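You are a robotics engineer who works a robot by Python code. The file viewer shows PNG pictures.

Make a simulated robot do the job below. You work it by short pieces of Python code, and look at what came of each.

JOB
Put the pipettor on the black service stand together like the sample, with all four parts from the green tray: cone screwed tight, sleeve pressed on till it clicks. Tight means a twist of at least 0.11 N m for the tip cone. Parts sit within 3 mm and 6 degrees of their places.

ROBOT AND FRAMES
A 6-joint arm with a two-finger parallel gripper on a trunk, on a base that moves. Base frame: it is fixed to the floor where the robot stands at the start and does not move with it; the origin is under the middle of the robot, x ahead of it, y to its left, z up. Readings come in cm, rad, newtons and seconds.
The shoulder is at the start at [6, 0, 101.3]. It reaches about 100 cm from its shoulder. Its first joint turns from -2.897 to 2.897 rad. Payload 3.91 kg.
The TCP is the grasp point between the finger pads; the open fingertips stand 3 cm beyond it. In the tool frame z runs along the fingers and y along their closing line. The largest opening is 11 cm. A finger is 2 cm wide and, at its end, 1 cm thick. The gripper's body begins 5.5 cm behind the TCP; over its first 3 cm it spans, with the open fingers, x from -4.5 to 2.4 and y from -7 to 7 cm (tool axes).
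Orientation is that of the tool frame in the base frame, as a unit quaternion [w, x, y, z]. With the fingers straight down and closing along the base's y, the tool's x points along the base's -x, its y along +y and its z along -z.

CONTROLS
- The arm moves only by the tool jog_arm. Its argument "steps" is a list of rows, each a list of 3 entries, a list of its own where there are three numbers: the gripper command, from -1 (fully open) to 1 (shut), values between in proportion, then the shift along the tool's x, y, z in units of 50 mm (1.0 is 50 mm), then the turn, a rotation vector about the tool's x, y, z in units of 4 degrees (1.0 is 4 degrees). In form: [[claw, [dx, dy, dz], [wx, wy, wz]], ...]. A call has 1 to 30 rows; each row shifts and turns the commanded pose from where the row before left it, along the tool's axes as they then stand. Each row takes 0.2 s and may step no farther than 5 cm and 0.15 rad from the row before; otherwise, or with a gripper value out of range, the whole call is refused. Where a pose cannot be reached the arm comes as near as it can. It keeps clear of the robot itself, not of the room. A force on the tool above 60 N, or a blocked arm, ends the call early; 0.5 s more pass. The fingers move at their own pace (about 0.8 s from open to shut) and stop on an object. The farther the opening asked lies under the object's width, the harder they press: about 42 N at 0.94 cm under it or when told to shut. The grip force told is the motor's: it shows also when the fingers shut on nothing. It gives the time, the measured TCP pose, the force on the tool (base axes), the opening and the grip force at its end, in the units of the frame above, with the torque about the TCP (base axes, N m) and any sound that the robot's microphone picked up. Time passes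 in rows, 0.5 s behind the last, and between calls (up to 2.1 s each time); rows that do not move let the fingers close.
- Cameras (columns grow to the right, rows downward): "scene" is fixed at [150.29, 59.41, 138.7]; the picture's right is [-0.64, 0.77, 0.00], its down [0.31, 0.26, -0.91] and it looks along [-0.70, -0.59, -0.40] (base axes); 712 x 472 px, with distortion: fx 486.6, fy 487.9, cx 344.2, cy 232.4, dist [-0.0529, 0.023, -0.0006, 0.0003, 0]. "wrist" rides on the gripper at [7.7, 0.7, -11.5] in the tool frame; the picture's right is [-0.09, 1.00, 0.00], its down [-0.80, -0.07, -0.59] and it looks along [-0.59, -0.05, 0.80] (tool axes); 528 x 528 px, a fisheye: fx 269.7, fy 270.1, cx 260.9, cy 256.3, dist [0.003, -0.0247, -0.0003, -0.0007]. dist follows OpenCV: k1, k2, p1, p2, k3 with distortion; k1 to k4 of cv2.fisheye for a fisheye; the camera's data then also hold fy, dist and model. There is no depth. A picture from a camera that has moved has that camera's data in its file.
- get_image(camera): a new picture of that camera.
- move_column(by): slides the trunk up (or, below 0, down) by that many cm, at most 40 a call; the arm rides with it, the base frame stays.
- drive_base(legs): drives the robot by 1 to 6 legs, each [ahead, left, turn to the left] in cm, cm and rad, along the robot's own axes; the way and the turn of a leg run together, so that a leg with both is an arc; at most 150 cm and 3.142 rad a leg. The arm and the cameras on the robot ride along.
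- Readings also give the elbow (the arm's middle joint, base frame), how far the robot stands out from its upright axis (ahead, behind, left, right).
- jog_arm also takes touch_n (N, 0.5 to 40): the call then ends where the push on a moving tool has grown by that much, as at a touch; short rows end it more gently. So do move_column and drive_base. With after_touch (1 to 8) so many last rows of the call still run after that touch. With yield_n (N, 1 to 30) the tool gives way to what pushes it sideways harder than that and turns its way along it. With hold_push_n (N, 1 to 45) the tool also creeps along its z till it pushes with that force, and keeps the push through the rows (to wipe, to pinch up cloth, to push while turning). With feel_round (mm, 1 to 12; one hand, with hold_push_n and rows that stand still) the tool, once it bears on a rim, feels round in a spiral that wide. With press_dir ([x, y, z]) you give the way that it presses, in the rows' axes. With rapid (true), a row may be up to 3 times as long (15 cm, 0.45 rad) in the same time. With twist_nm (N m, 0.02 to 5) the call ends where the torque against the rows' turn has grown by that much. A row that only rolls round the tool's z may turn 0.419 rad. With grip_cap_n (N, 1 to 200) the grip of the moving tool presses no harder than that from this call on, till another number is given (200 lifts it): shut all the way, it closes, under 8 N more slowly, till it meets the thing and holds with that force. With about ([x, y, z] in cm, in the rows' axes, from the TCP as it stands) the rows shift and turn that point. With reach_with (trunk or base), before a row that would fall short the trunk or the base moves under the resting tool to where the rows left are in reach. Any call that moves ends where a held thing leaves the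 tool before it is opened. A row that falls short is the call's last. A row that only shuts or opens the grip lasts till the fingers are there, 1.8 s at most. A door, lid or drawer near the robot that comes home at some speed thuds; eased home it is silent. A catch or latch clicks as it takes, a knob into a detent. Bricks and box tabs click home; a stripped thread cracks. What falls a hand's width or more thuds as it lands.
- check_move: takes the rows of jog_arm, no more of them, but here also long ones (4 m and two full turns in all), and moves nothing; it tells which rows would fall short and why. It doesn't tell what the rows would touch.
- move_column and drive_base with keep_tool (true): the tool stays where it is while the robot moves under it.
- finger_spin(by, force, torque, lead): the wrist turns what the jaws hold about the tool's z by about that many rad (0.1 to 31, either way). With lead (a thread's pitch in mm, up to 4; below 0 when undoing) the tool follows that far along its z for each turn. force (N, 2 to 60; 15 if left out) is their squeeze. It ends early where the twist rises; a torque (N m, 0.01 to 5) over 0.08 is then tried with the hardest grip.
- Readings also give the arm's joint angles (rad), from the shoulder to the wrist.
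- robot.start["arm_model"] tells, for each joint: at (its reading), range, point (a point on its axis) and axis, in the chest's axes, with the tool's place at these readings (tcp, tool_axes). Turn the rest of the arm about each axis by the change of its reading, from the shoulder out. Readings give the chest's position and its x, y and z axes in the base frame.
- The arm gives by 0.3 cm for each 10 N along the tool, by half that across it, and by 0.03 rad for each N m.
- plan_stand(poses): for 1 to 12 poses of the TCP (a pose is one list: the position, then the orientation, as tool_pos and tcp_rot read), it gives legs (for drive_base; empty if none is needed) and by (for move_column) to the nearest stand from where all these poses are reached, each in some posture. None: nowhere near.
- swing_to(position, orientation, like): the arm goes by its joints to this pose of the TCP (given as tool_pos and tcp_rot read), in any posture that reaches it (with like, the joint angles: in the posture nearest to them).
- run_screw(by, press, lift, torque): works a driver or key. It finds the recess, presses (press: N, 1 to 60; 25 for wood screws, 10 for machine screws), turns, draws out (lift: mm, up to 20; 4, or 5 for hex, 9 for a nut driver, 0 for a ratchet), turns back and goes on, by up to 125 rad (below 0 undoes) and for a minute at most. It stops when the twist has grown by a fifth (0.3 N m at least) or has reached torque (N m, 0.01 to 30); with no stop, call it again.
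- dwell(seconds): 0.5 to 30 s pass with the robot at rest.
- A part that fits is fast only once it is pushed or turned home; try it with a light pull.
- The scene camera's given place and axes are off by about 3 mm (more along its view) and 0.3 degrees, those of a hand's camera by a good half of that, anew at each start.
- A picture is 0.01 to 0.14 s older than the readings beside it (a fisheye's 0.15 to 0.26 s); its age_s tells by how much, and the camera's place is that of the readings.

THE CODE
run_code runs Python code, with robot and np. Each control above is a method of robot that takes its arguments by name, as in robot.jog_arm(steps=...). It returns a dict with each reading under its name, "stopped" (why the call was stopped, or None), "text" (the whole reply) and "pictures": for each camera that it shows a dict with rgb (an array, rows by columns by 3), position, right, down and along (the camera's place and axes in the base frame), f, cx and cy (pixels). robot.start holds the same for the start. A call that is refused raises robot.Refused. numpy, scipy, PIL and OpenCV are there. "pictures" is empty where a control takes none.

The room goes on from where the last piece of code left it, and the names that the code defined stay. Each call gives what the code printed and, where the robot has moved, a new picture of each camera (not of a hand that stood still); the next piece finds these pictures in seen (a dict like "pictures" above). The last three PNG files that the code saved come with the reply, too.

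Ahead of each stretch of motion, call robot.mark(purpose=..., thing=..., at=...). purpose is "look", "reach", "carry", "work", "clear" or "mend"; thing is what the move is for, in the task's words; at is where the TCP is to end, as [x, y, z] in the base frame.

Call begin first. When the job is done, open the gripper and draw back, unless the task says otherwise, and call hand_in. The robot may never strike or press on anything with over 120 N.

Request:
begin()

```text
The code runs in /workdir/runs/start0.
t: 0.0
tool_pos: [42.82, -25.63, 114.02]
tcp_rot: [0.0, -0.001, 1.0, 0.0]
force: [0.2, 0.4, 0.1]
torque: [-0.01, -0.03, 0.01]
opening: 11.01
grip_force: 0.0
joint angles: [0.461, 0.326, 0.0, 1.354, 0.0, 1.459, -0.461]
elbow: [14.08, -3.99, 143.6]
trunk travel left (down, up): [-42.8, 11.2]
robot x, y, heading: [-0.07, -0.02, -0.001]
stands out: [50.3, 28.0, 28.0, 32.6]
chest position: [-0.05, -0.06, 101.27]
chest axes: [[1.0, 0.0, -0.0006], [0.0, 1.0, 0.0006], [0.0006, -0.0006, 1.0]]
at 0 s; pictures: scene, wrist
```

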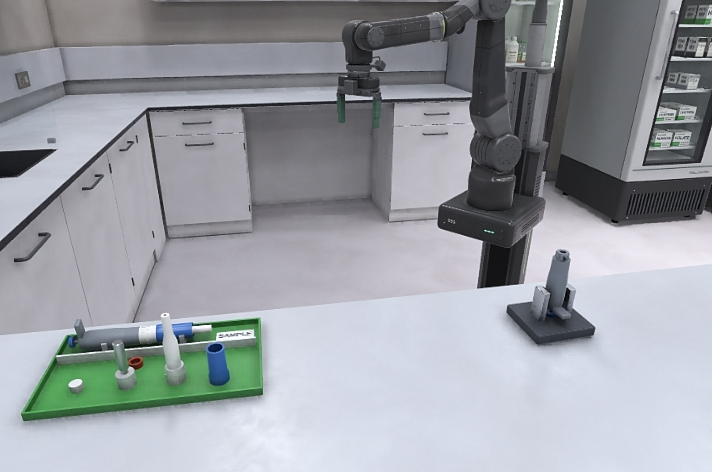

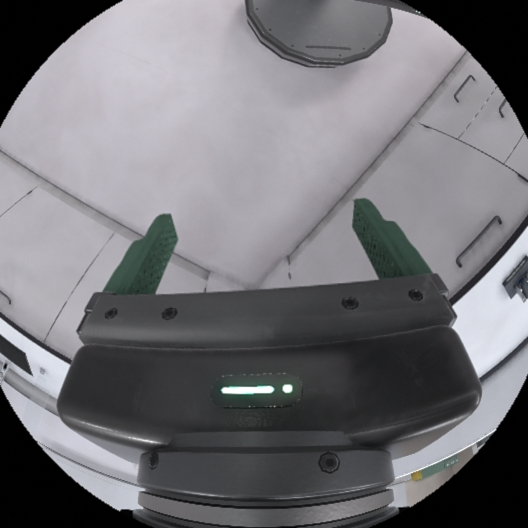

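```python
import cv2, json
from PIL import Image
s=robot.start
for k,v in s.items():
    if k!='pictures': print(k, v)
for c,p in s['pictures'].items():
    print(c,{k:v for k,v in p.items() if k!='rgb'})
im=s['pictures']['scene']['rgb']
def crop(im,x0,y0,x1,y1,k,name):
    c=cv2.resize(np.ascontiguousarray(im[y0:y1,x0:x1]),None,fx=k,fy=k,interpolation=cv2.INTER_CUBIC)
    Image.fromarray(c).save(name)
crop(im,10,295,280,430,5,'a.png')
crop(im,490,235,610,355,8,'b.png')
```

```text
stopped None
text t: 0.0
tool_pos: [42.82, -25.63, 114.02]
tcp_rot: [0.0, -0.001, 1.0, 0.0]
force: [0.2, 0.4, 0.1]
torque: [-0.01, -0.03, 0.01]
opening: 11.01
grip_force: 0.0
joint angles: [0.461, 0.326, 0.0, 1.354, 0.0, 1.459, -0.461]
elbow: [14.08, -3.99, 143.6]
trunk travel left (down, up): [-42.8, 11.2]
robot x, y, heading: [-0.07, -0.02, -0.001]
stands out: [50.3, 28.0, 28.0, 32.6]
chest position: [-0.05, -0.06, 101.27]
chest axes: [[1.0, 0.0, -0.0006], [0.0, 1.0, 0.0006], [0.0006, -0.0006, 1.0]]
t 0.0
tool_pos [42.82, -25.63, 114.02]
tcp_rot [0.0, -0.001, 1.0, 0.0]
force [0.2, 0.4, 0.1]
torque [-0.01, -0.03, 0.01]
opening 11.01
grip_force 0.0
joint angles [0.461, 0.326, 0.0, 1.354, 0.0, 1.459, -0.461]
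elbow [14.08, -3.99, 143.6]
trunk travel left (down, up) [-42.8, 11.2]
robot x, y, heading [-0.07, -0.02, -0.001]
stands out [50.3, 28.0, 28.0, 32.6]
chest position [-0.05, -0.06, 101.27]
chest axes [[1.0, 0.0, -0.0006], [0.0, 1.0, 0.0006], [0.0006, -0.0006, 1.0]]
arm_model {'at': [0.46094, 0.32707, 0.0, 1.35472, 0.0, 1.45979, -0.46094], 'range': [[-2.86234, 2.86234], [-1.46608, 2.05949], [0.0, 0.0], [0.03491, 2.6529], [-2.86234, 2.86234], [-2.00713, 2.00713], [-3.00197, 3.00197]], 'point': [[5.95, 0.05, -17.98], [5.94, 0.06, 0.02], [9.65, -1.77, 12.23], [14.05, -3.95, 42.35], [23.81, -8.8, 36.11], [42.71, -25.45, 33.42], [42.71, -25.46, 26.42]], 'axis': [[0.0006, -0.0006, -1.0], [0.4448, 0.8956, -0.0003], [0.0, 0.0, 0.0], [0.4448, 0.8956, -0.0003], [0.8902, -0.4421, -0.11], [0.4448, 0.8956, -0.0004], [0.0006, -0.0007, -1.0]], 'slides': [False, False, False, False, False, False, False], 'tcp': [42.72, -25.47, 12.92], 'tool_axes': [[-1.0, 0.0, -0.0006], [0.0, 1.0, -0.0007], [0.0006, -0.0007, -1.0]]}
scene {'position': array([150.29,  59.41, 138.7 ]), 'right': array([-0.6416,  0.767 ,  0.    ]), 'down': array([ 0.31  ,  0.2593, -0.9147]), 'along': array([-0.7016, -0.5869, -0.4041]), 'f': 486.6, 'cx': 344.2, 'cy': 232.4, 'fy': 487.9, 'dist': array([-0.0529,  0.023 , -0.0006,  0.0003,  0.    ]), 'model': 'radial', 'age_s': 0.023}
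wrist {'position': array([ 35.14, -24.91, 125.61]), 'right': array([8.87e-02, 9.96e-01, 4.00e-04]), 'down': array([ 0.8012, -0.0716,  0.594 ]), 'along': array([ 0.5917, -0.0524, -0.8045]), 'f': 269.7, 'cx': 260.9, 'cy': 256.3, 'fy': 270.1, 'dist': array([ 0.003 , -0.0247, -0.0003, -0.0007]), 'model': 'fisheye', 'age_s': 0.168}
at 0 s; pictures: a.png, b.png
```

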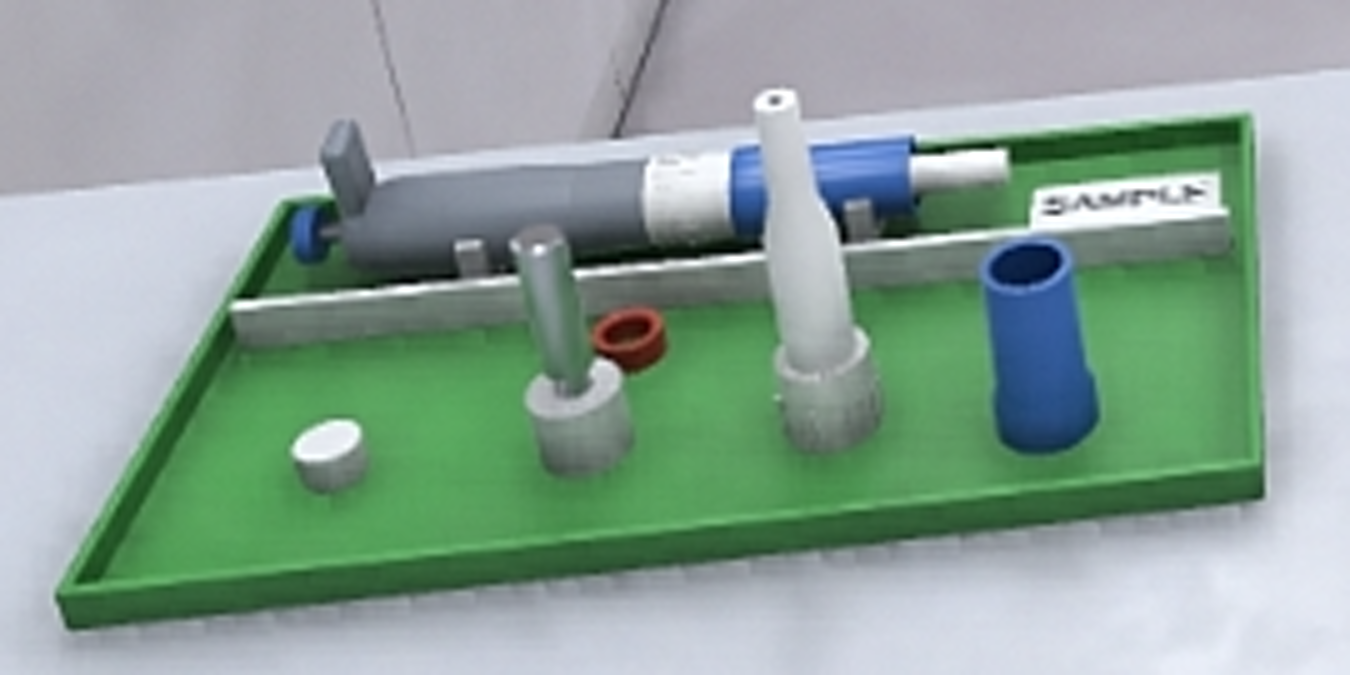

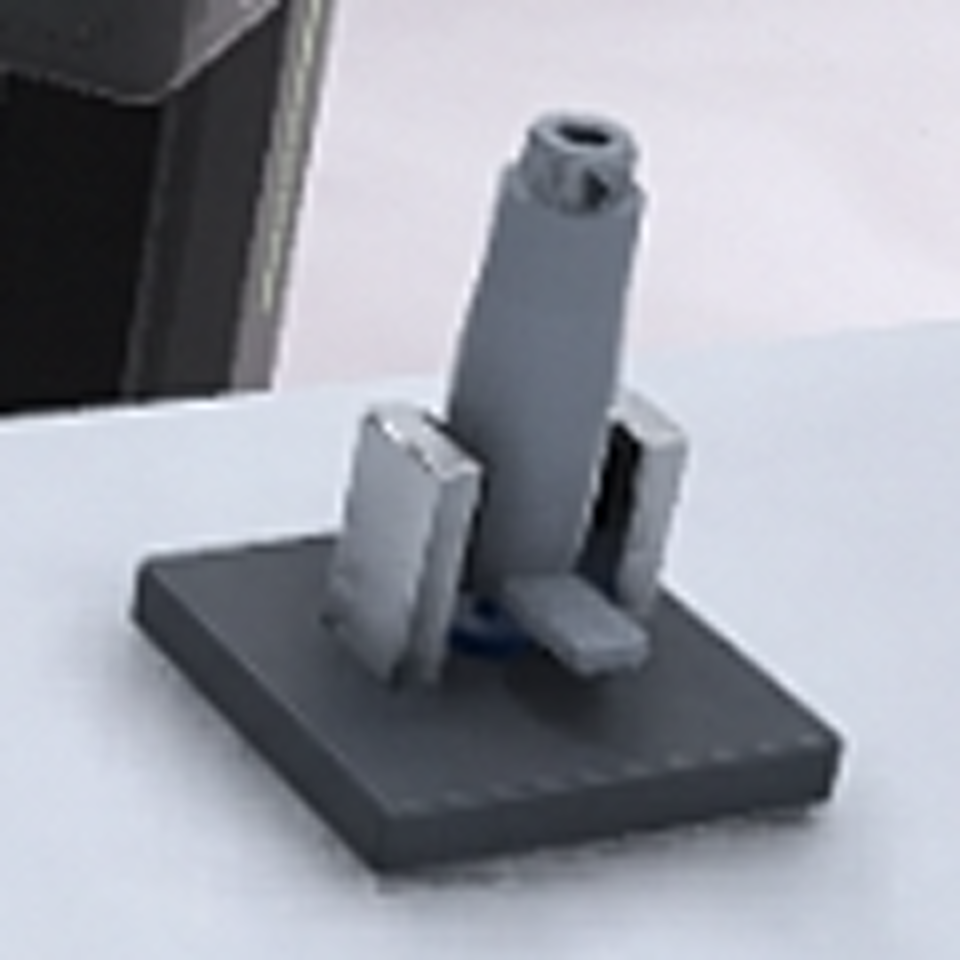

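```python
from scipy.spatial.transform import Rotation as Rot
def avg(cam,n=8):
    ps=[robot.get_image(camera=cam)['pictures'][cam] for i in range(n)]
    p=dict(ps[-1]); p['rgb']=np.mean([q['rgb'].astype(float) for q in ps],0).round().astype(np.uint8)
    p['sd']=np.std([q['rgb'].astype(float) for q in ps],0).mean()
    return p
def KK(p): return np.array([[p['f'],0,p['cx']],[0,p['fy'],p['cy']],[0,0,1.]])
def RR(p): return np.array([p['right'],p['down'],p['along']]).T
def ray(p,u,v):
    pt=np.array([[[u,v]]],float)
    if p['model']=='fisheye':
        x=(u-p['cx'])/p['f']; y=(v-p['cy'])/p['fy']; td=np.hypot(x,y); k=p['dist']; t=td
        for i in range(30):
            t-= (t*(1+k[0]*t**2+k[1]*t**4+k[2]*t**6+k[3]*t**8)-td)/(1+3*k[0]*t**2+5*k[1]*t**4+7*k[2]*t**6+9*k[3]*t**8)
        d=np.array([np.sin(t)*x/td,np.sin(t)*y/td,np.cos(t)])
    else:
        x,y=cv2.undistortPoints(pt,KK(p),np.array(p['dist']))[0,0]; d=np.array([x,y,1.])
    d=RR(p)@d; return d/np.linalg.norm(d)
def proj(p,X):
    X=np.atleast_2d(X).astype(float); c=(X-p['position'])@RR(p)
    if p['model']=='fisheye':
        r=np.hypot(c[:,0],c[:,1]); t=np.arctan2(r,c[:,2]); k=p['dist']
        td=t*(1+k[0]*t**2+k[1]*t**4+k[2]*t**6+k[3]*t**8)
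        return np.c_[p['cx']+p['f']*td*c[:,0]/r, p['cy']+p['fy']*td*c[:,1]/r]
    return cv2.projectPoints(c,np.zeros(3),np.zeros(3),KK(p),np.array(p['dist']))[0][:,0]
def atz(p,u,v,z):
    d=ray(p,u,v); return p['position']+d*(z-p['position'][2])/d[2]
def tri(obs):
    A=np.zeros((3,3));b=np.zeros(3)
    for p,u,v in obs:
        d=ray(p,u,v);M=np.eye(3)-np.outer(d,d);A+=M;b+=M@p['position']
    X=np.linalg.solve(A,b)
    return X,[np.round(proj(p,X)[0]-[u,v],1) for p,u,v in obs]
S0=avg('scene',16); W0=avg('wrist',16)
print(S0['sd'],W0['sd'])
r=robot.get_image(camera='scene'); print(r['text'])
crop(S0['rgb'],55,305,155,405,11,'a.png')
crop(S0['rgb'],140,300,265,400,11,'b.png')
crop(W0['rgb'],468,230,528,330,10,'c.png')
```

```text
0.7435808910680507 5.6708536136004435
taken
at 0 s; pictures: a.png, b.png, c.png
```

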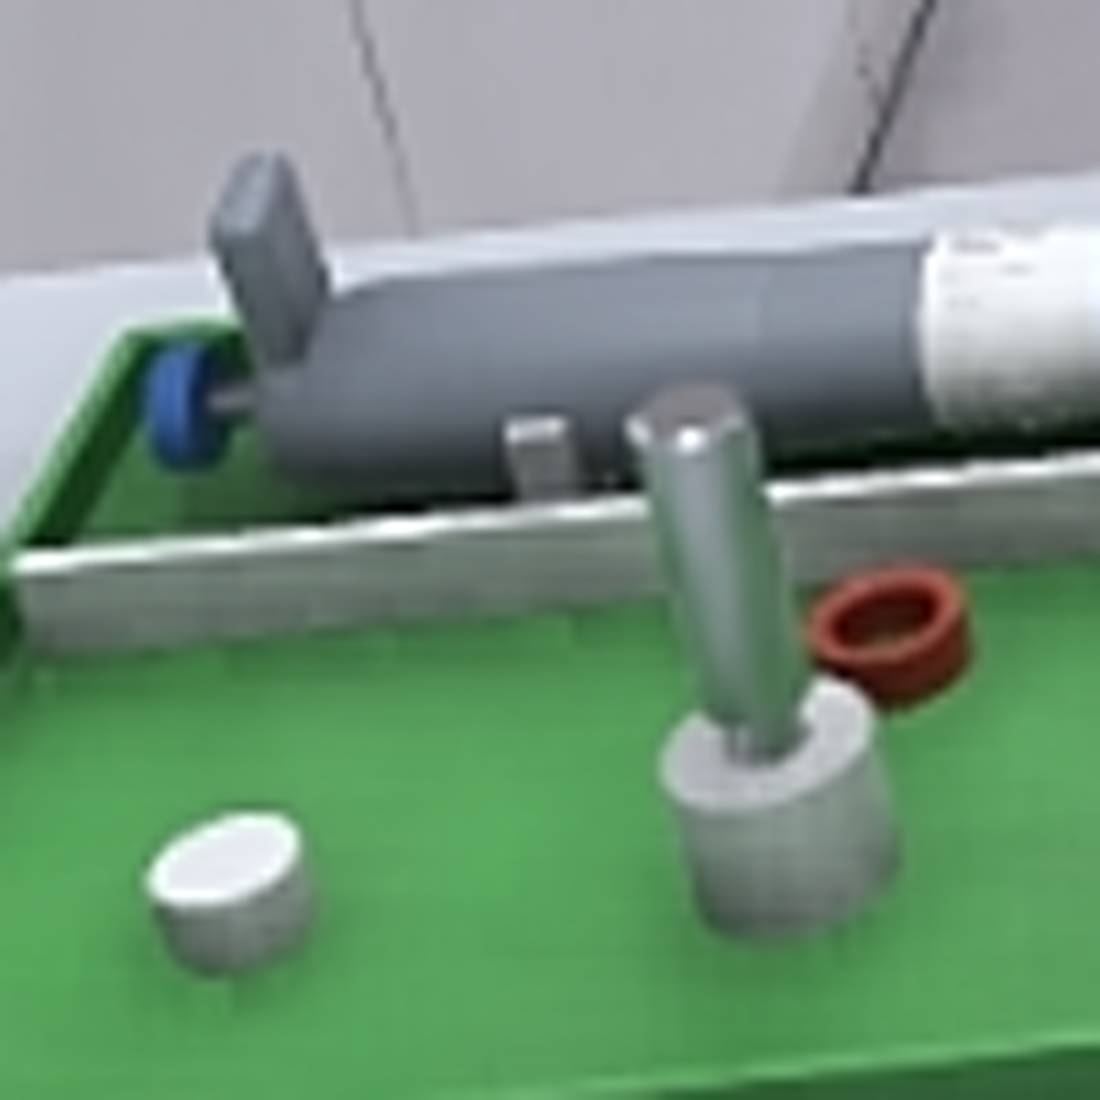

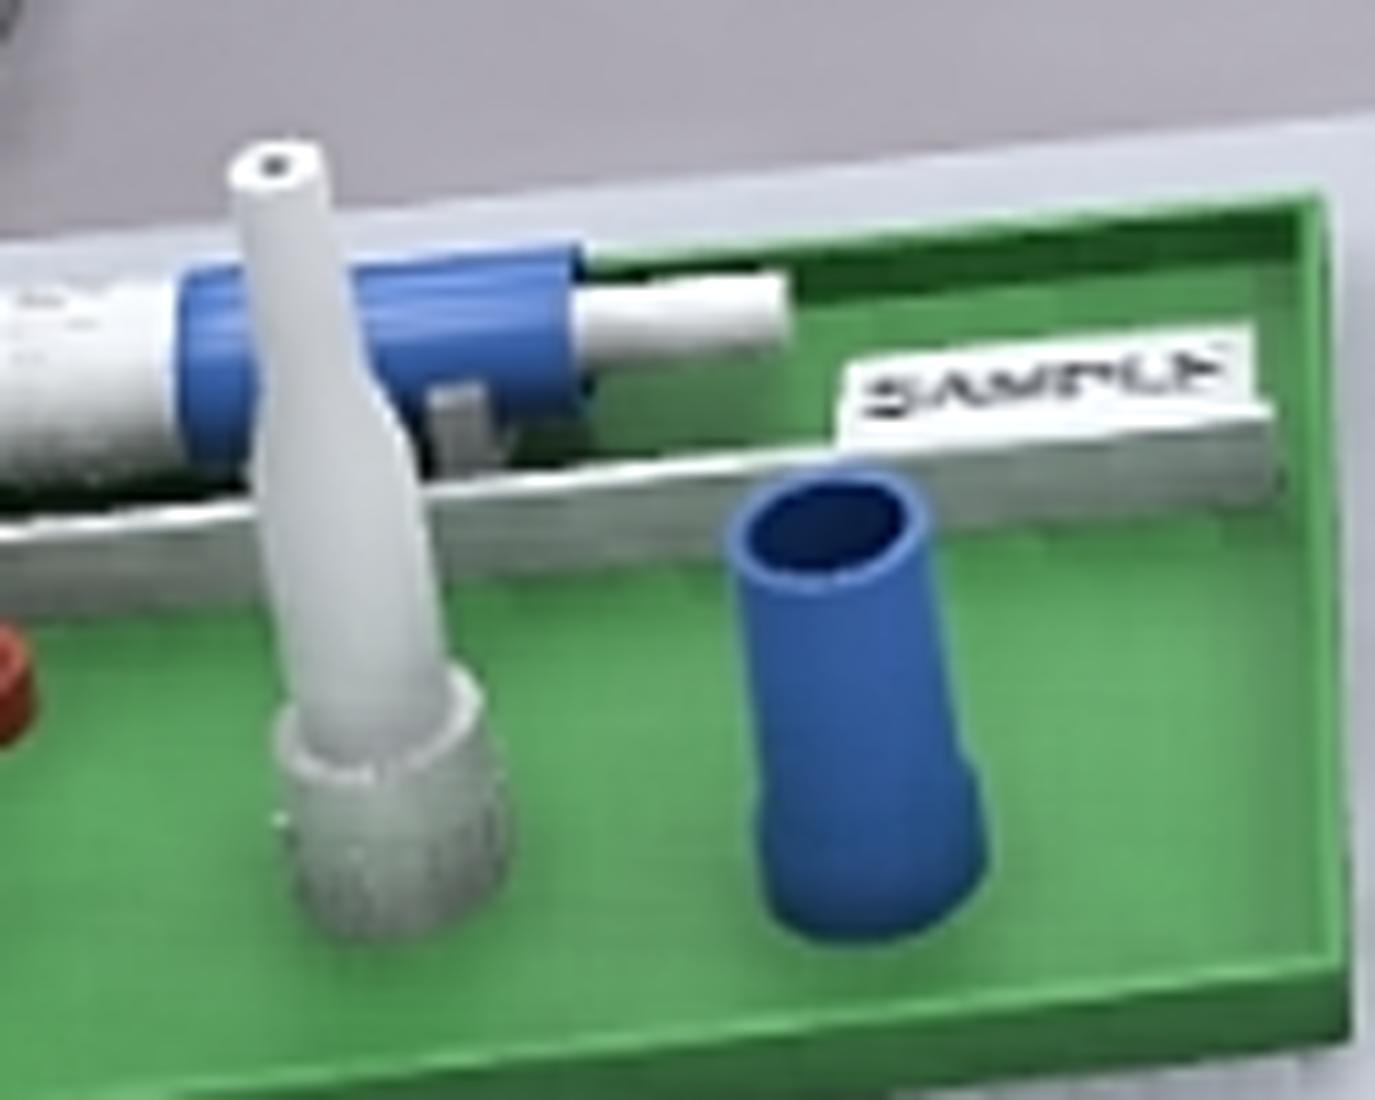

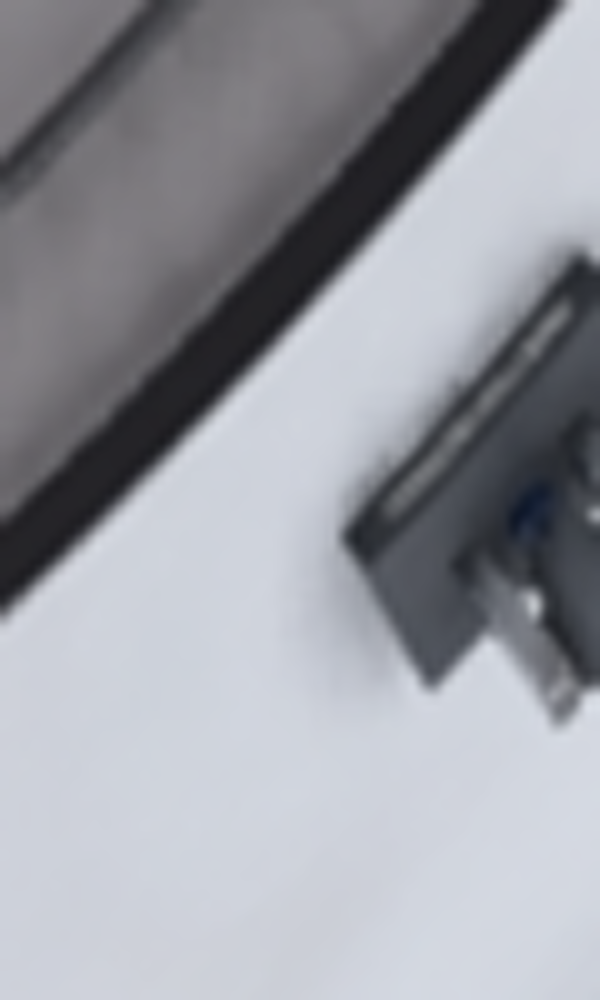

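```python
np.set_printoptions(precision=3,suppress=True)
def cp(x0,y0,k,x,y): return (x0+(x+.5)/k-.5,y0+(y+.5)/k-.5)
print(tri([(S0,*cp(490,235,8,145,562)),(W0,*cp(468,230,10,362,562))]))
print(tri([(S0,*cp(490,235,8,130,615)),(W0,*cp(468,230,10,342,540))]))
print(tri([(S0,*cp(490,235,8,388,820)),(W0,*cp(468,230,10,432,692))]))
for z in (88,90,92):
    print(z)
    for n,(u,v) in dict(post=cp(55,305,11,240,925),pist=cp(55,305,11,795,870),seal=cp(55,305,11,895,655),cone=cp(140,300,11,405,865),sleeve=cp(140,300,11,873,868),e1=(0,335),e2=(711,265),t1=cp(10,295,5,68,630),t2=cp(10,295,5,1265,497)).items():
        print(n,atz(S0,u,v,z))
```

```text
(array([74.886, 34.323, 91.813]), [array([-0.8,  0.4]), array([ 0.5, -0.1])])
(array([75.17 , 34.388, 90.655]), [array([-0.1,  0. ]), array([ 0., -0.])])
(array([81.07 , 42.223, 92.019]), [array([ 0.2, -0.1]), array([-0.1,  0. ])])
88
post [132.959  -7.86   88.   ]
pist [127.352  -3.091  88.   ]
seal [124.063  -6.341  88.   ]
cone [121.668   1.593  88.   ]
sleeve [117.397   6.662  88.   ]
e1 [135.966 -32.201  88.   ]
e2 [22.7   61.865 88.   ]
t1 [140.71  -6.97  88.  ]
t2 [115.293  14.388  88.   ]
90
post [133.642  -5.206  90.   ]
pist [128.257  -0.626  90.   ]
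seal [125.098  -3.748  90.   ]
cone [122.797   3.874  90.   ]
sleeve [118.694   8.743  90.   ]
e1 [136.531 -28.587  90.   ]
e2 [27.734 61.768 90.   ]
t1 [141.088  -4.352  90.   ]
t2 [116.673  16.164  90.   ]
92
post [134.326  -2.553  92.   ]
pist [129.162   1.84   92.   ]
seal [126.132  -1.154  92.   ]
cone [123.926   6.155  92.   ]
sleeve [119.992  10.824  92.   ]
e1 [137.096 -24.974  92.   ]
e2 [32.767 61.671 92.   ]
t1 [141.466  -1.733  92.   ]
t2 [118.054  17.94   92.   ]
at 0 s; pictures: none, as the robot has not moved
```

```python
ZB=90.7
e1=atz(S0,0,335,ZB);e2=atz(S0,711,265,ZB)
Lv=(e2-e1)/np.linalg.norm(e2-e1); Av=np.array([Lv[1],-Lv[0],0]); HD=np.arctan2(Av[1],Av[0])
print(Av,Lv,HD,e1@Av)
def al(X): return np.array([X@Av,X@Lv,X[2]])
print('side bench',al(atz(S0,0,243,ZB)),al(atz(S0,148,107,ZB)))
def hgt(p,base,uv):
    d=ray(p,*uv); o=p['position']; t=((base-o)[:2]@d[:2])/(d[:2]@d[:2]); X=o+t*d; return X
for n,b,t in [('pist',cp(55,305,11,795,870),cp(55,305,11,690,412)),('cone',cp(140,300,11,405,865),cp(140,300,11,276,166)),('sleeve',cp(140,300,11,873,868),cp(140,300,11,828,525)),('seal',cp(55,305,11,897,655),cp(55,305,11,886,618))]:
    B=atz(S0,*b,91.0); T=hgt(S0,B,t); print(n,B,al(B),T)
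c1=atz(S0,*cp(490,235,8,145,562),91.9);c3=atz(S0,*cp(490,235,8,845,738),91.9);C=(c1+c3)/2
print(C,al(C),hgt(S0,C,cp(490,235,8,582,134)))
print('div',al(atz(S0,*cp(55,305,11,600,612),91)))
crop(W0['rgb'],0,0,528,528,2,'c.png')
crop(S0['rgb'],320,10,420,140,8,'b.png')
```

```text
[0.639 0.769 0.   ] [-0.769  0.639  0.   ] 0.8777368945931866 66.33602705192392
side bench [  26.322 -139.633   90.7  ] [-168.592 -140.334   90.7  ]
pist [128.71    0.607  91.   ] [ 82.699 -98.628  91.   ] [128.66    0.626  98.263]
cone [123.362   5.014  91.   ] [ 82.673 -91.698  91.   ] [123.365   5.013 101.943]
sleeve [119.343   9.783  91.   ] [ 83.774 -85.559  91.   ] [119.315   9.801  96.543]
seal [125.597  -2.43   91.   ] [ 78.374 -98.173  91.   ] [125.627  -2.442  91.646]
[73.42 41.52 91.9 ] [ 78.849 -29.955  91.9  ] [ 73.448  41.404 104.191]
div [  76.717 -102.497   91.   ]
at 0 s; pictures: c.png, b.png
```

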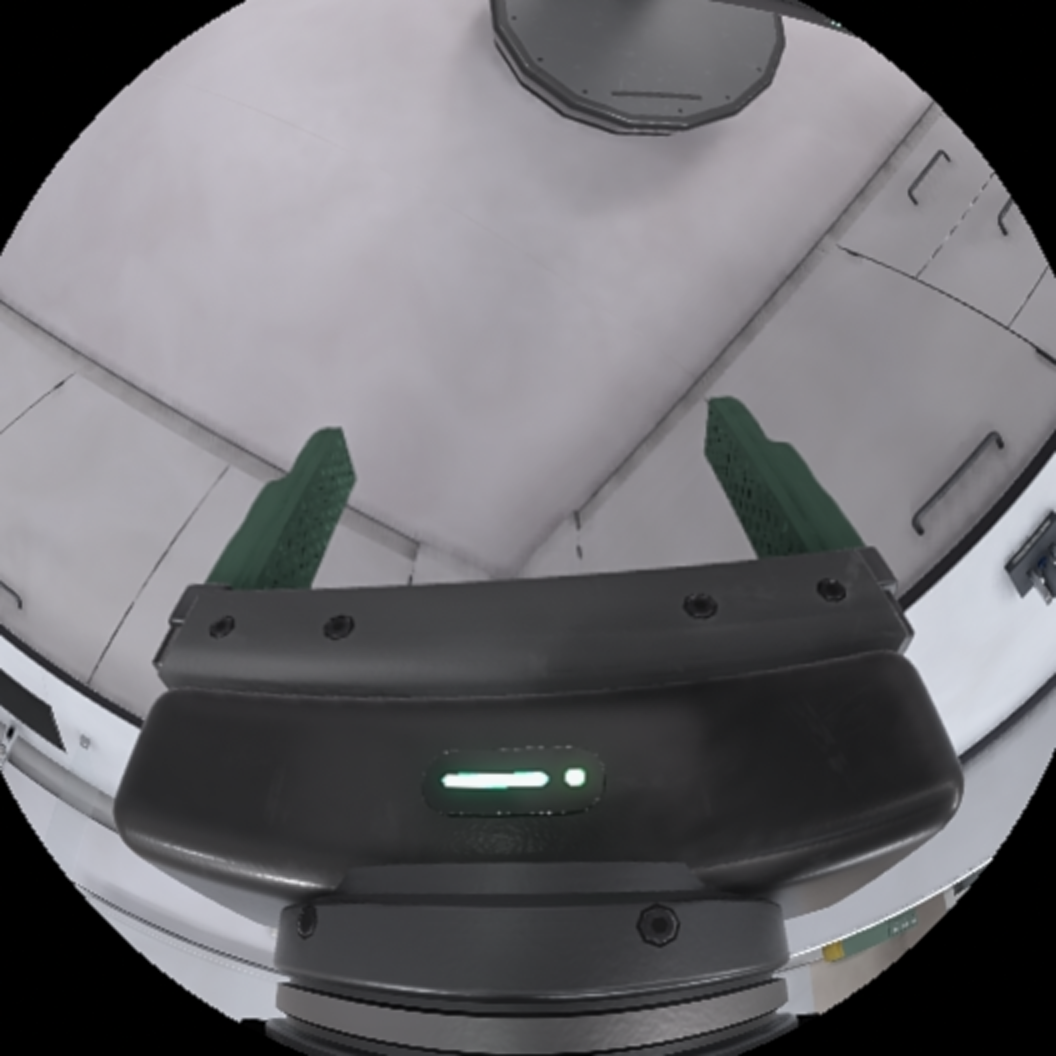

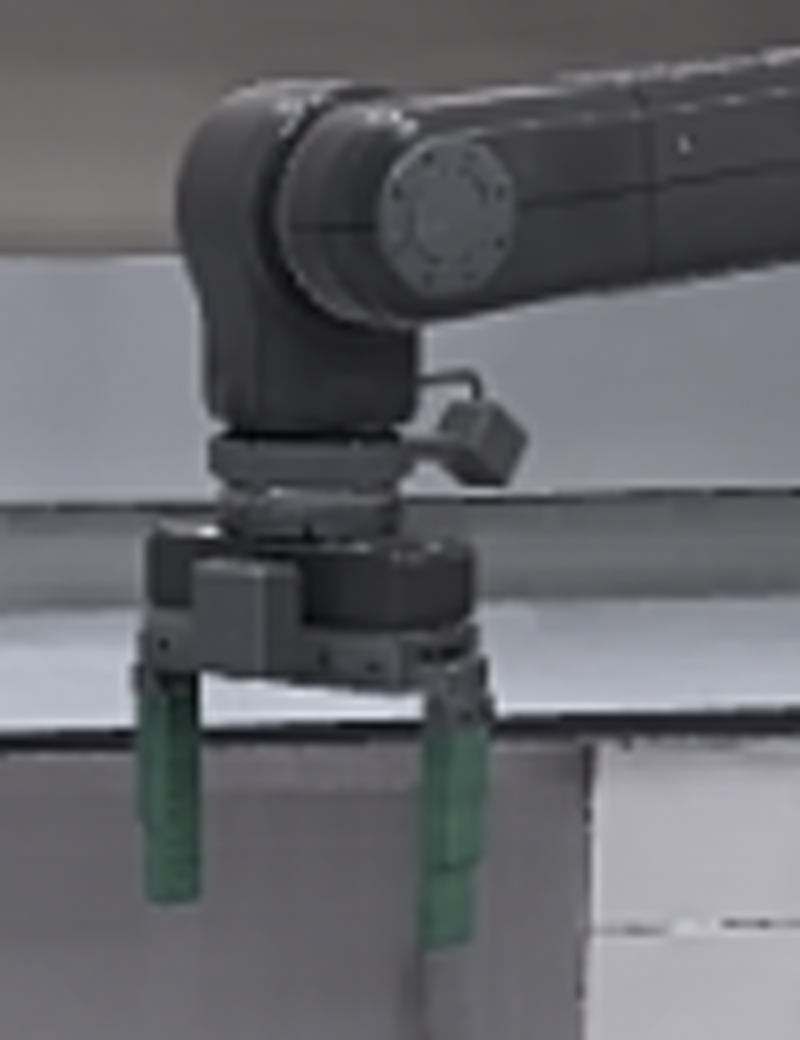

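```python
def B(a,l,z): return a*Av+l*Lv+np.array([0,0,z])
g=B(29,-63,0)[:2]; th=HD
c,s_=np.cos(th/2),np.sin(th/2); k=(th/2)/s_
leg=[k*(c*g[0]+s_*g[1]),k*(-s_*g[0]+c*g[1]),th]
print(leg)
robot.mark(purpose='reach',thing='piston in the green tray',at=B(29+42.8,-63-25.6,114).tolist())
r=robot.drive_base(legs=[[float(x) for x in leg]])
print(r['text'])
```

```text
[np.float64(54.762504849511735), np.float64(-46.175192207676716), np.float64(0.8777368945931866)]
t: 4.0
tool_pos: [114.14, -1.9, 114.13]
tcp_rot: [-0.001, -0.422, 0.907, 0.0]
force: [0.6, -0.4, -0.4]
torque: [0.02, 0.01, 0.01]
opening: 11.01
grip_force: 0.0
joint angles: [0.461, 0.326, 0.0, 1.354, 0.0, 1.461, -0.461]
elbow: [79.06, -10.02, 143.66]
trunk travel left (down, up): [-42.8, 11.2]
robot x, y, heading: [66.99, -18.32, 0.872]
stands out: [50.3, 28.0, 28.0, 32.6]
chest position: [67.04, -18.27, 101.28]
chest axes: [[0.6436, 0.7654, -0.0003], [-0.7654, 0.6436, 0.0005], [0.0006, 0.0, 1.0]]
cut short: leg 1
at 4 s; pictures: scene, wrist
```

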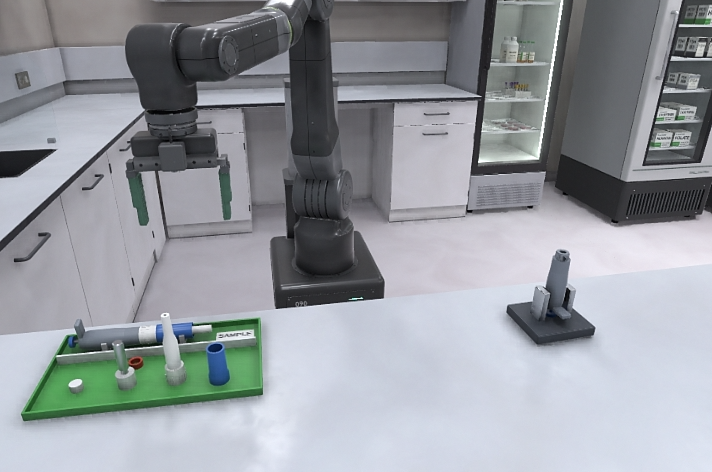

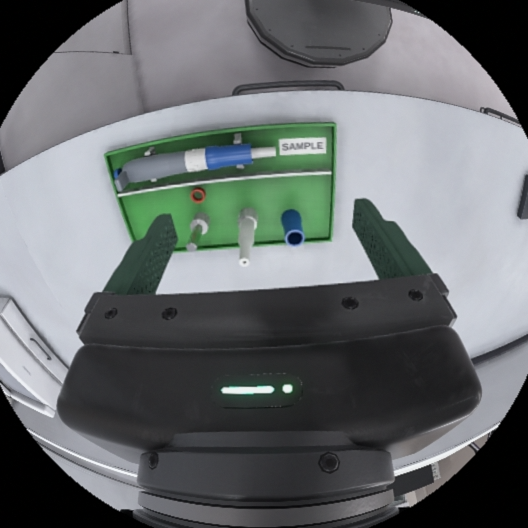

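```python
print(r['stopped'],g)
S1=avg('scene',8); W1=avg('wrist',24); r1=r
crop(W1['rgb'],100,110,345,280,6,'a.png')
crop(W1['rgb'],175,180,315,275,10,'b.png')
print({k:v for k,v in W1.items() if k!='rgb'})
```

```text
None [ 66.994 -17.941]
{'position': array([108.66,  -7.43, 125.62]), 'right': array([-0.705,  0.709,  0.   ]), 'down': array([0.57 , 0.567, 0.595]), 'along': array([ 0.422,  0.42 , -0.803]), 'f': 269.7, 'cx': 260.9, 'cy': 256.3, 'fy': 270.1, 'dist': array([ 0.003, -0.025, -0.   , -0.001]), 'model': 'fisheye', 'age_s': 0.179, 'sd': np.float64(5.061267737639326)}
at 4 s; pictures: a.png, b.png
```

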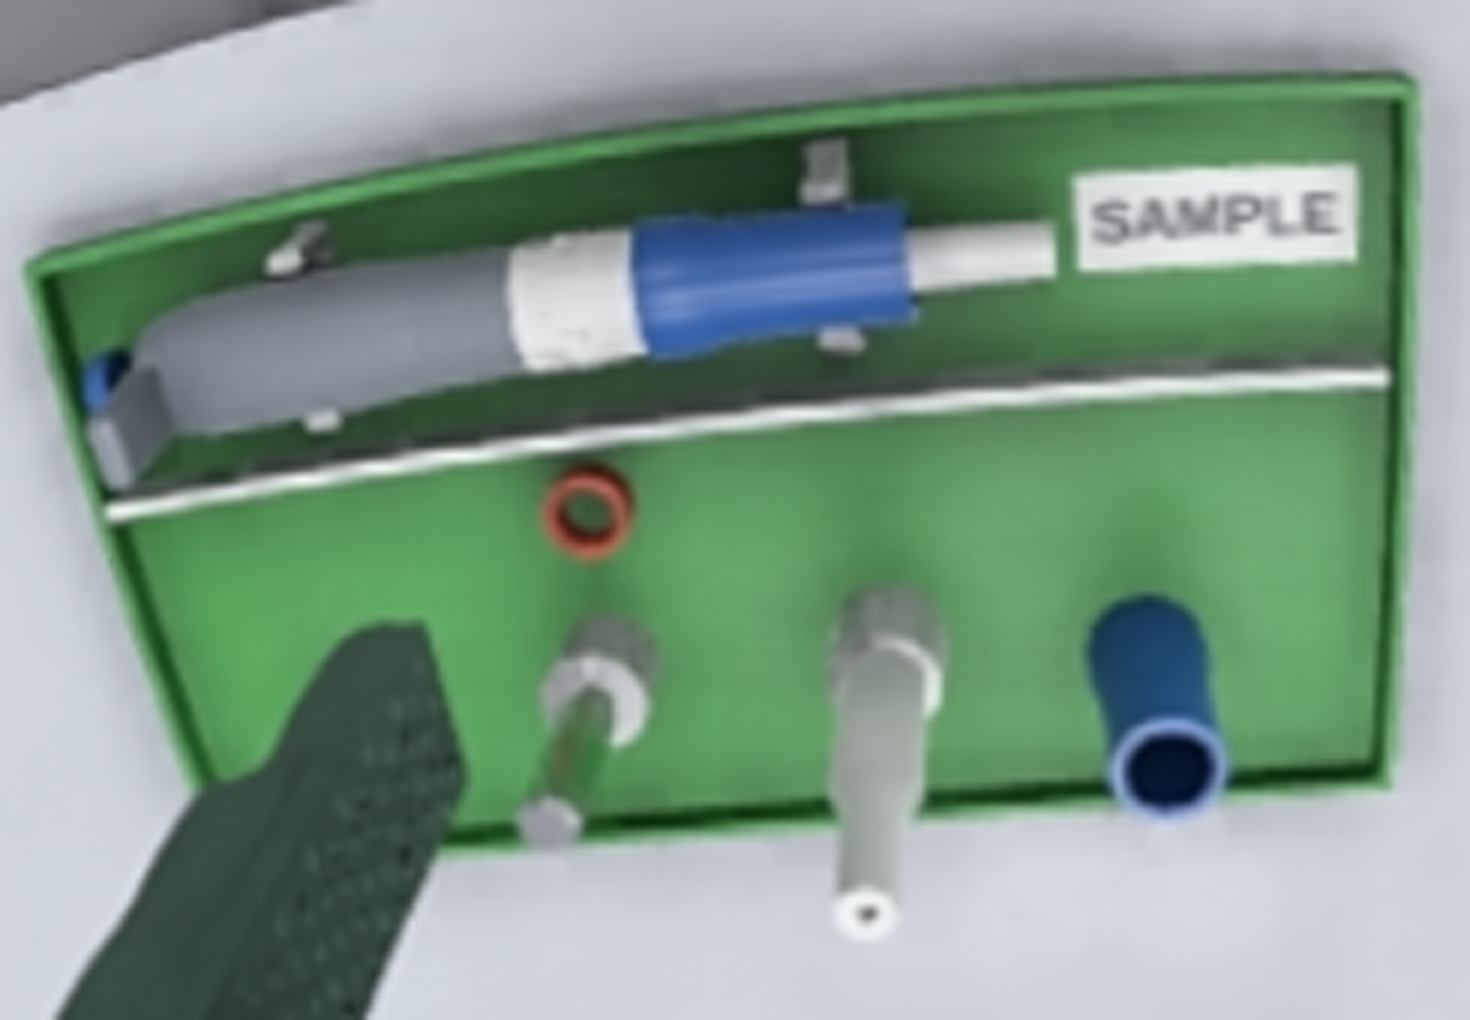

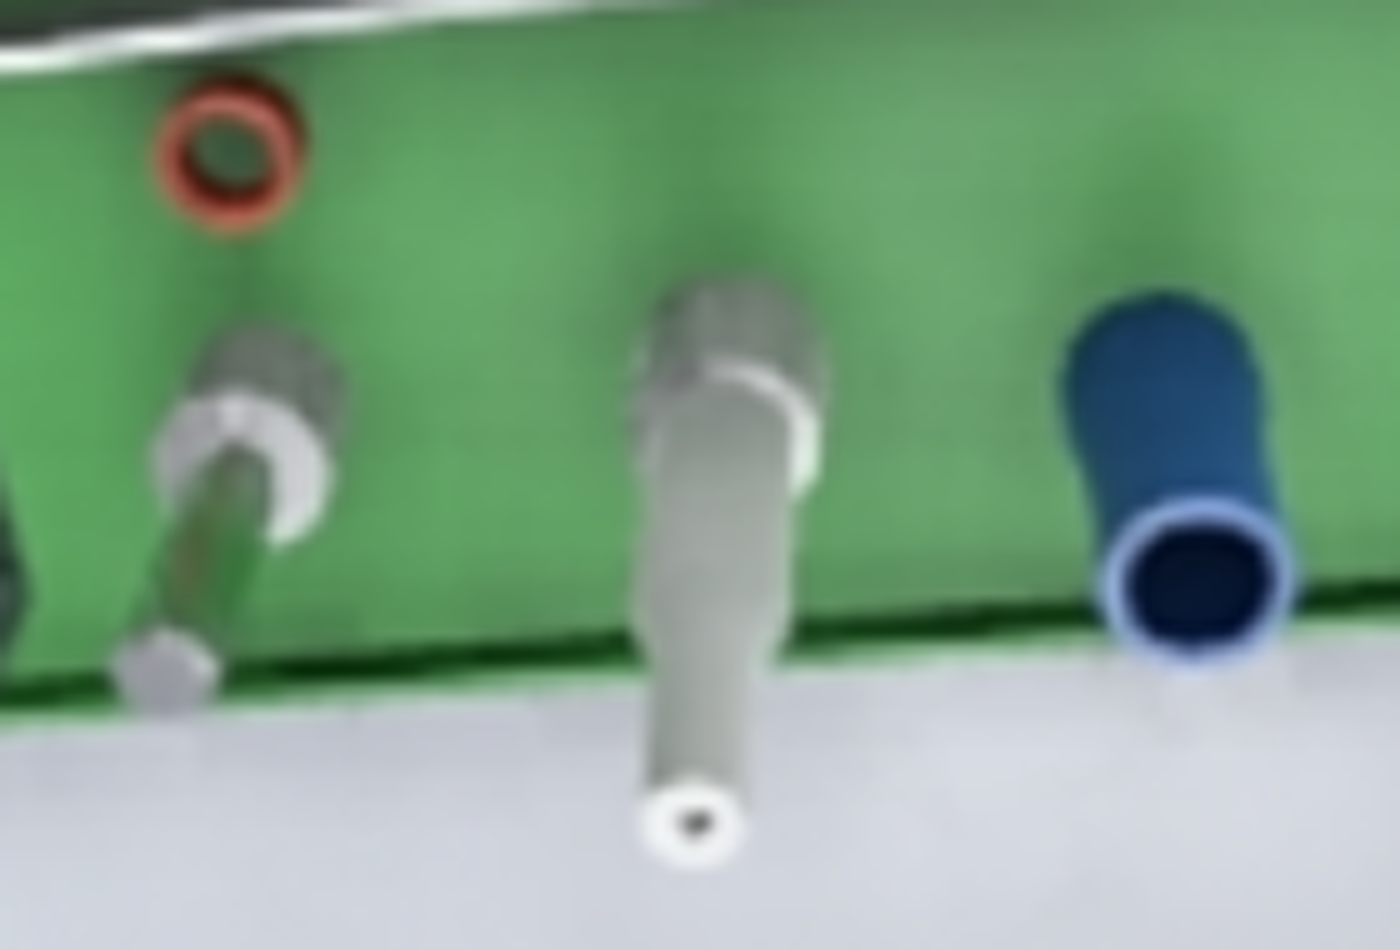

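```python
obsS=dict(pist=cp(55,305,11,690,412),cone=cp(140,300,11,276,166),sleeve=cp(140,300,11,828,525),seal=cp(55,305,11,886,618),holder=cp(55,305,11,768,742),lab1=cp(140,300,11,1253,325),lab2=cp(140,300,11,846,363))
obsW=dict(pist=cp(175,180,10,165,672),cone=cp(175,180,10,695,823),sleeve=cp(175,180,10,1197,583),seal=cp(175,180,10,228,162),holder=cp(175,180,10,243,472),lab1=cp(100,110,6,1357,165),lab2=cp(100,110,6,1075,177))
P={}
for n in obsS:
    X,e=tri([(S0,*obsS[n]),(W1,*obsW[n])]); P[n]=X; print(n,X,al(X),e)
def pose(r):
    q=r['tcp_rot']; return np.array(r['tool_pos'],float),Rot.from_quat([q[1],q[2],q[3],q[0]]).as_matrix()
for rr,W in ((robot.start,W0),(r1,W1)):
    p,R=pose(rr); print((W['position']-p)@R,'\n',R.T@RR(W))
def over(p,x0,y0,x1,y1,k,name,curves=(),pts=()):
    c=cv2.resize(np.ascontiguousarray(p['rgb'][y0:y1,x0:x1]),None,fx=k,fy=k,interpolation=cv2.INTER_CUBIC)
    for cu in curves:
        uv=(proj(p,cu)-[x0,y0]+.5)*k-.5
        cv2.polylines(c,[np.round(uv*16).astype(np.int32)],False,(255,255,0),1,cv2.LINE_AA,4)
    for X in pts:
        uv=(proj(p,X)[0]-[x0,y0]+.5)*k-.5
        cv2.drawMarker(c,tuple(int(round(x)) for x in uv),(255,0,255),cv2.MARKER_CROSS,10,1)
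    Image.fromarray(c).save(name)
def fingers(r,op=None):
    p,R=pose(r); h=(r['opening'] if op is None else op)/2; out=[]
    for s in(-1,1):
        out.append(p+np.array([[1,s*h,-3],[1,s*h,3],[-1,s*h,3],[-1,s*h,-3]])@R.T)
        out.append(p+np.array([[1,s*h,3],[1,s*(h+1),3],[-1,s*(h+1),3],[-1,s*h,3]])@R.T)
    return out
over(W1,110,185,210,300,8,'a.png',fingers(r1))
over(W1,335,185,435,300,8,'b.png',fingers(r1))
over(S1,115,120,245,235,9,'c.png',fingers(r1))
```

```text
pist [128.433  -0.237  97.743] [ 81.873 -98.954  97.743] [array([-0.7, -0.2]), array([ 0.7, -0.3])]
cone [123.124   4.379 101.555] [ 82.032 -91.921 101.555] [array([-0.5, -0. ]), array([ 0.6, -0.2])]
sleeve [118.953   9.086  95.968] [ 82.988 -85.704  95.968] [array([-0.5,  0.1]), array([ 0.5, -0.1])]
seal [125.446  -3.165  91.174] [ 77.712 -98.527  91.174] [array([-0.7, -0.1]), array([ 0.7, -0.3])]
holder [128.476  -0.164  92.552] [ 81.957 -98.941  92.552] [array([-0.7, -0.1]), array([ 0.7, -0.2])]
lab1 [107.385   3.347  90.299] [ 71.183 -80.473  90.299] [array([-0.1, -0. ]), array([ 0.1, -0. ])]
lab2 [112.138  -0.643  90.321] [ 71.149 -86.678  90.321] [array([-0.2,  0. ]), array([ 0.3, -0.1])]
[  7.679   0.735 -11.59 ] 
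 [[-0.091 -0.801 -0.592]
 [ 0.996 -0.073 -0.054]
 [-0.    -0.594  0.804]]
[  7.781   0.64  -11.475] 
 [[-0.088 -0.799 -0.594]
 [ 0.996 -0.07  -0.053]
 [ 0.    -0.597  0.802]]
at 4 s; pictures: a.png, b.png, c.png
```

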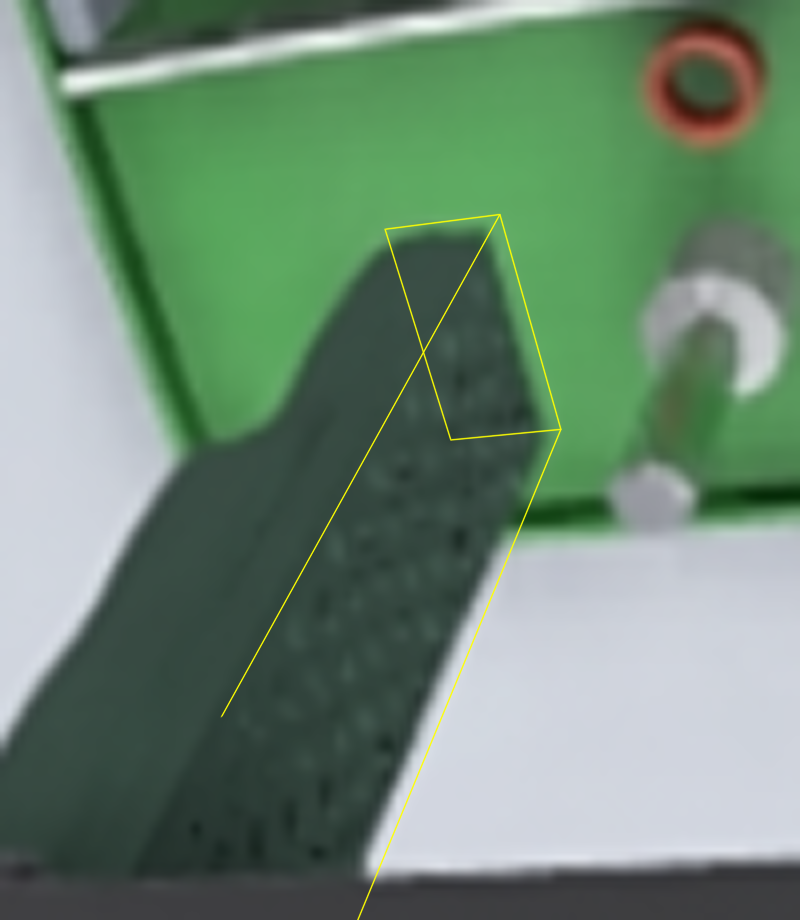

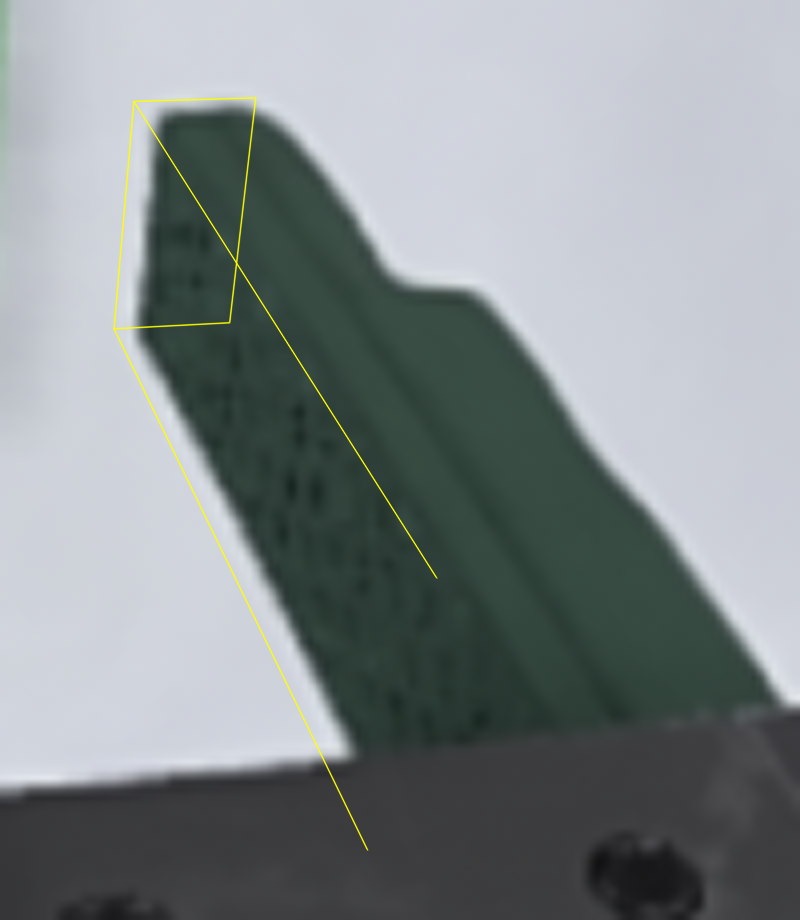

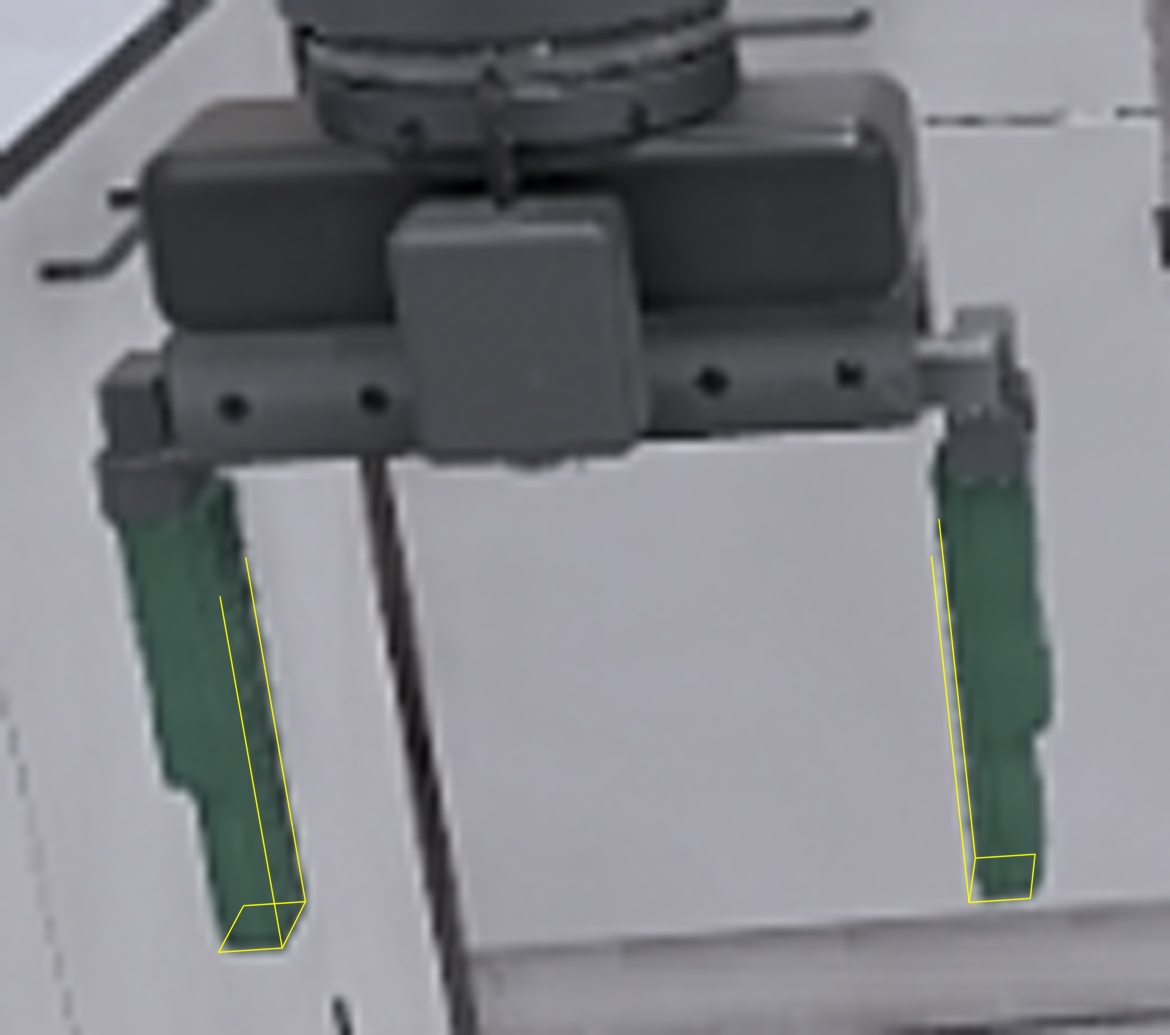

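```python
def Rdown(yaw):
    return Rot.from_euler('z',yaw).as_matrix()@np.diag([-1.,1,-1])
def claw(op): return float(np.clip(1-2*op/11,-1,1))
def rows_from(p0,R0,poses,claws):
    rows=[];p,R=p0,R0
    for (q,Q),c in zip(poses,claws):
        d=R.T@(q-p)/5; w=Rot.from_matrix(R.T@Q).as_rotvec()/np.radians(4)
        rows.append([float(c),[float(x) for x in d],[float(x) for x in w]]); p,R=q,Q
    return rows
def blend(pts,rad):
    pts=[np.array(x,float) for x in pts]; out=[pts[0]]
    for i in range(1,len(pts)-1):
        a,b,c=pts[i-1:i+2]; la=np.linalg.norm(a-b); lc=np.linalg.norm(c-b)
        ra,rc=rad[i-1] if isinstance(rad,list) else (rad,rad)
        ra=min(ra,la*(1 if i==1 else .5)); rc=min(rc,lc*(1 if i==len(pts)-2 else .5))
        A=b+(a-b)/la*ra; Cc=b+(c-b)/lc*rc
        for t in np.linspace(0,1,20): out.append((1-t)**2*A+2*t*(1-t)*b+t*t*Cc)
    out.append(pts[-1]); return np.array(out)
def path(p0,R0,pts,R1,c0,c1=None,rad=4,step=4.0,nmin=3,rot=(0,1),cl=(0,1)):
    W=blend([p0]+list(pts),rad); s=np.r_[0,np.cumsum(np.linalg.norm(np.diff(W,axis=0),axis=1)+1e-9)]
    w=Rot.from_matrix(R0.T@R1).as_rotvec(); c1=c0 if c1 is None else c1
    for n in range(nmin,31):
        t=(np.arange(n)+.5); v=np.minimum(1,np.minimum(t,n-t)/3.); u=np.cumsum(v)/v.sum()
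        f=lambda ab: np.clip((u-ab[0])/(ab[1]-ab[0]),0,1)
        if np.diff(np.r_[0,u]).max()*s[-1]<=step and np.diff(np.r_[0,f(rot)]).max()*np.linalg.norm(w)<=0.14: break
    Q=np.c_[[np.interp(u*s[-1],s,W[:,i]) for i in range(3)]].T
    poses=[(q,R0@Rot.from_rotvec(w*x).as_matrix()) for q,x in zip(Q,f(rot))]
    return rows_from(p0,R0,poses,c0+(c1-c0)*f(cl))
LOG=[]
def jog(rows,**k):
    global r
    r=robot.jog_arm(steps=rows,**k); LOG.append(r)
    print('\n'.join(l for l in r['text'].split('\n') if not l.startswith(('elbow','stands out','chest','robot x','trunk'))), '| stopped:',r['stopped'])
    return r
p,R=pose(r1)
R_0=Rdown(HD)
tgt=np.array([128.45,-0.2,102.5])
robot.mark(purpose='reach',thing='piston',at=[128.45,-0.2,98.7])
rows=path(p,R,[tgt+[0,0,5],tgt],R_0,-1,claw(3.6),rad=[(10,5)],cl=(0,.7))
print(len(rows),robot.check_move(steps=rows)['text'])
jog(rows); r2=r
W2=avg('wrist',24); S2=avg('scene',4)
p,R=pose(r2); print((W2['position']-p)@R,'\n',R.T@RR(W2)); print((W2['position']-tgt)@R_0,'\n',R_0.T@RR(W2))
over(W2,190,130,340,290,8,'a.png',fingers(r2),[P['pist'],P['seal'],P['holder']])
```

```text
8 every row is in reach
t: 6.5
tool_pos: [128.44, -0.19, 102.57]
tcp_rot: [0.002, -0.426, 0.905, 0.001]
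force: [-0.1, 0.1, -0.2]
torque: [0.01, 0.02, -0.01]
opening: 3.6
grip_force: 0.1
joint angles: [0.532, 0.726, 0.0, 1.091, 0.002, 1.319, -0.543]
joints allow a turn about the tool's z of: [3.491, -2.443] | stopped: None
[  7.709   0.63  -11.455] 
 [[-0.087 -0.801 -0.592]
 [ 0.996 -0.071 -0.051]
 [-0.    -0.594  0.804]]
[  7.761   0.626 -11.49 ] 
 [[-0.085 -0.799 -0.595]
 [ 0.996 -0.069 -0.05 ]
 [-0.001 -0.598  0.802]]
at 7 s; pictures: scene, wrist, a.png
```

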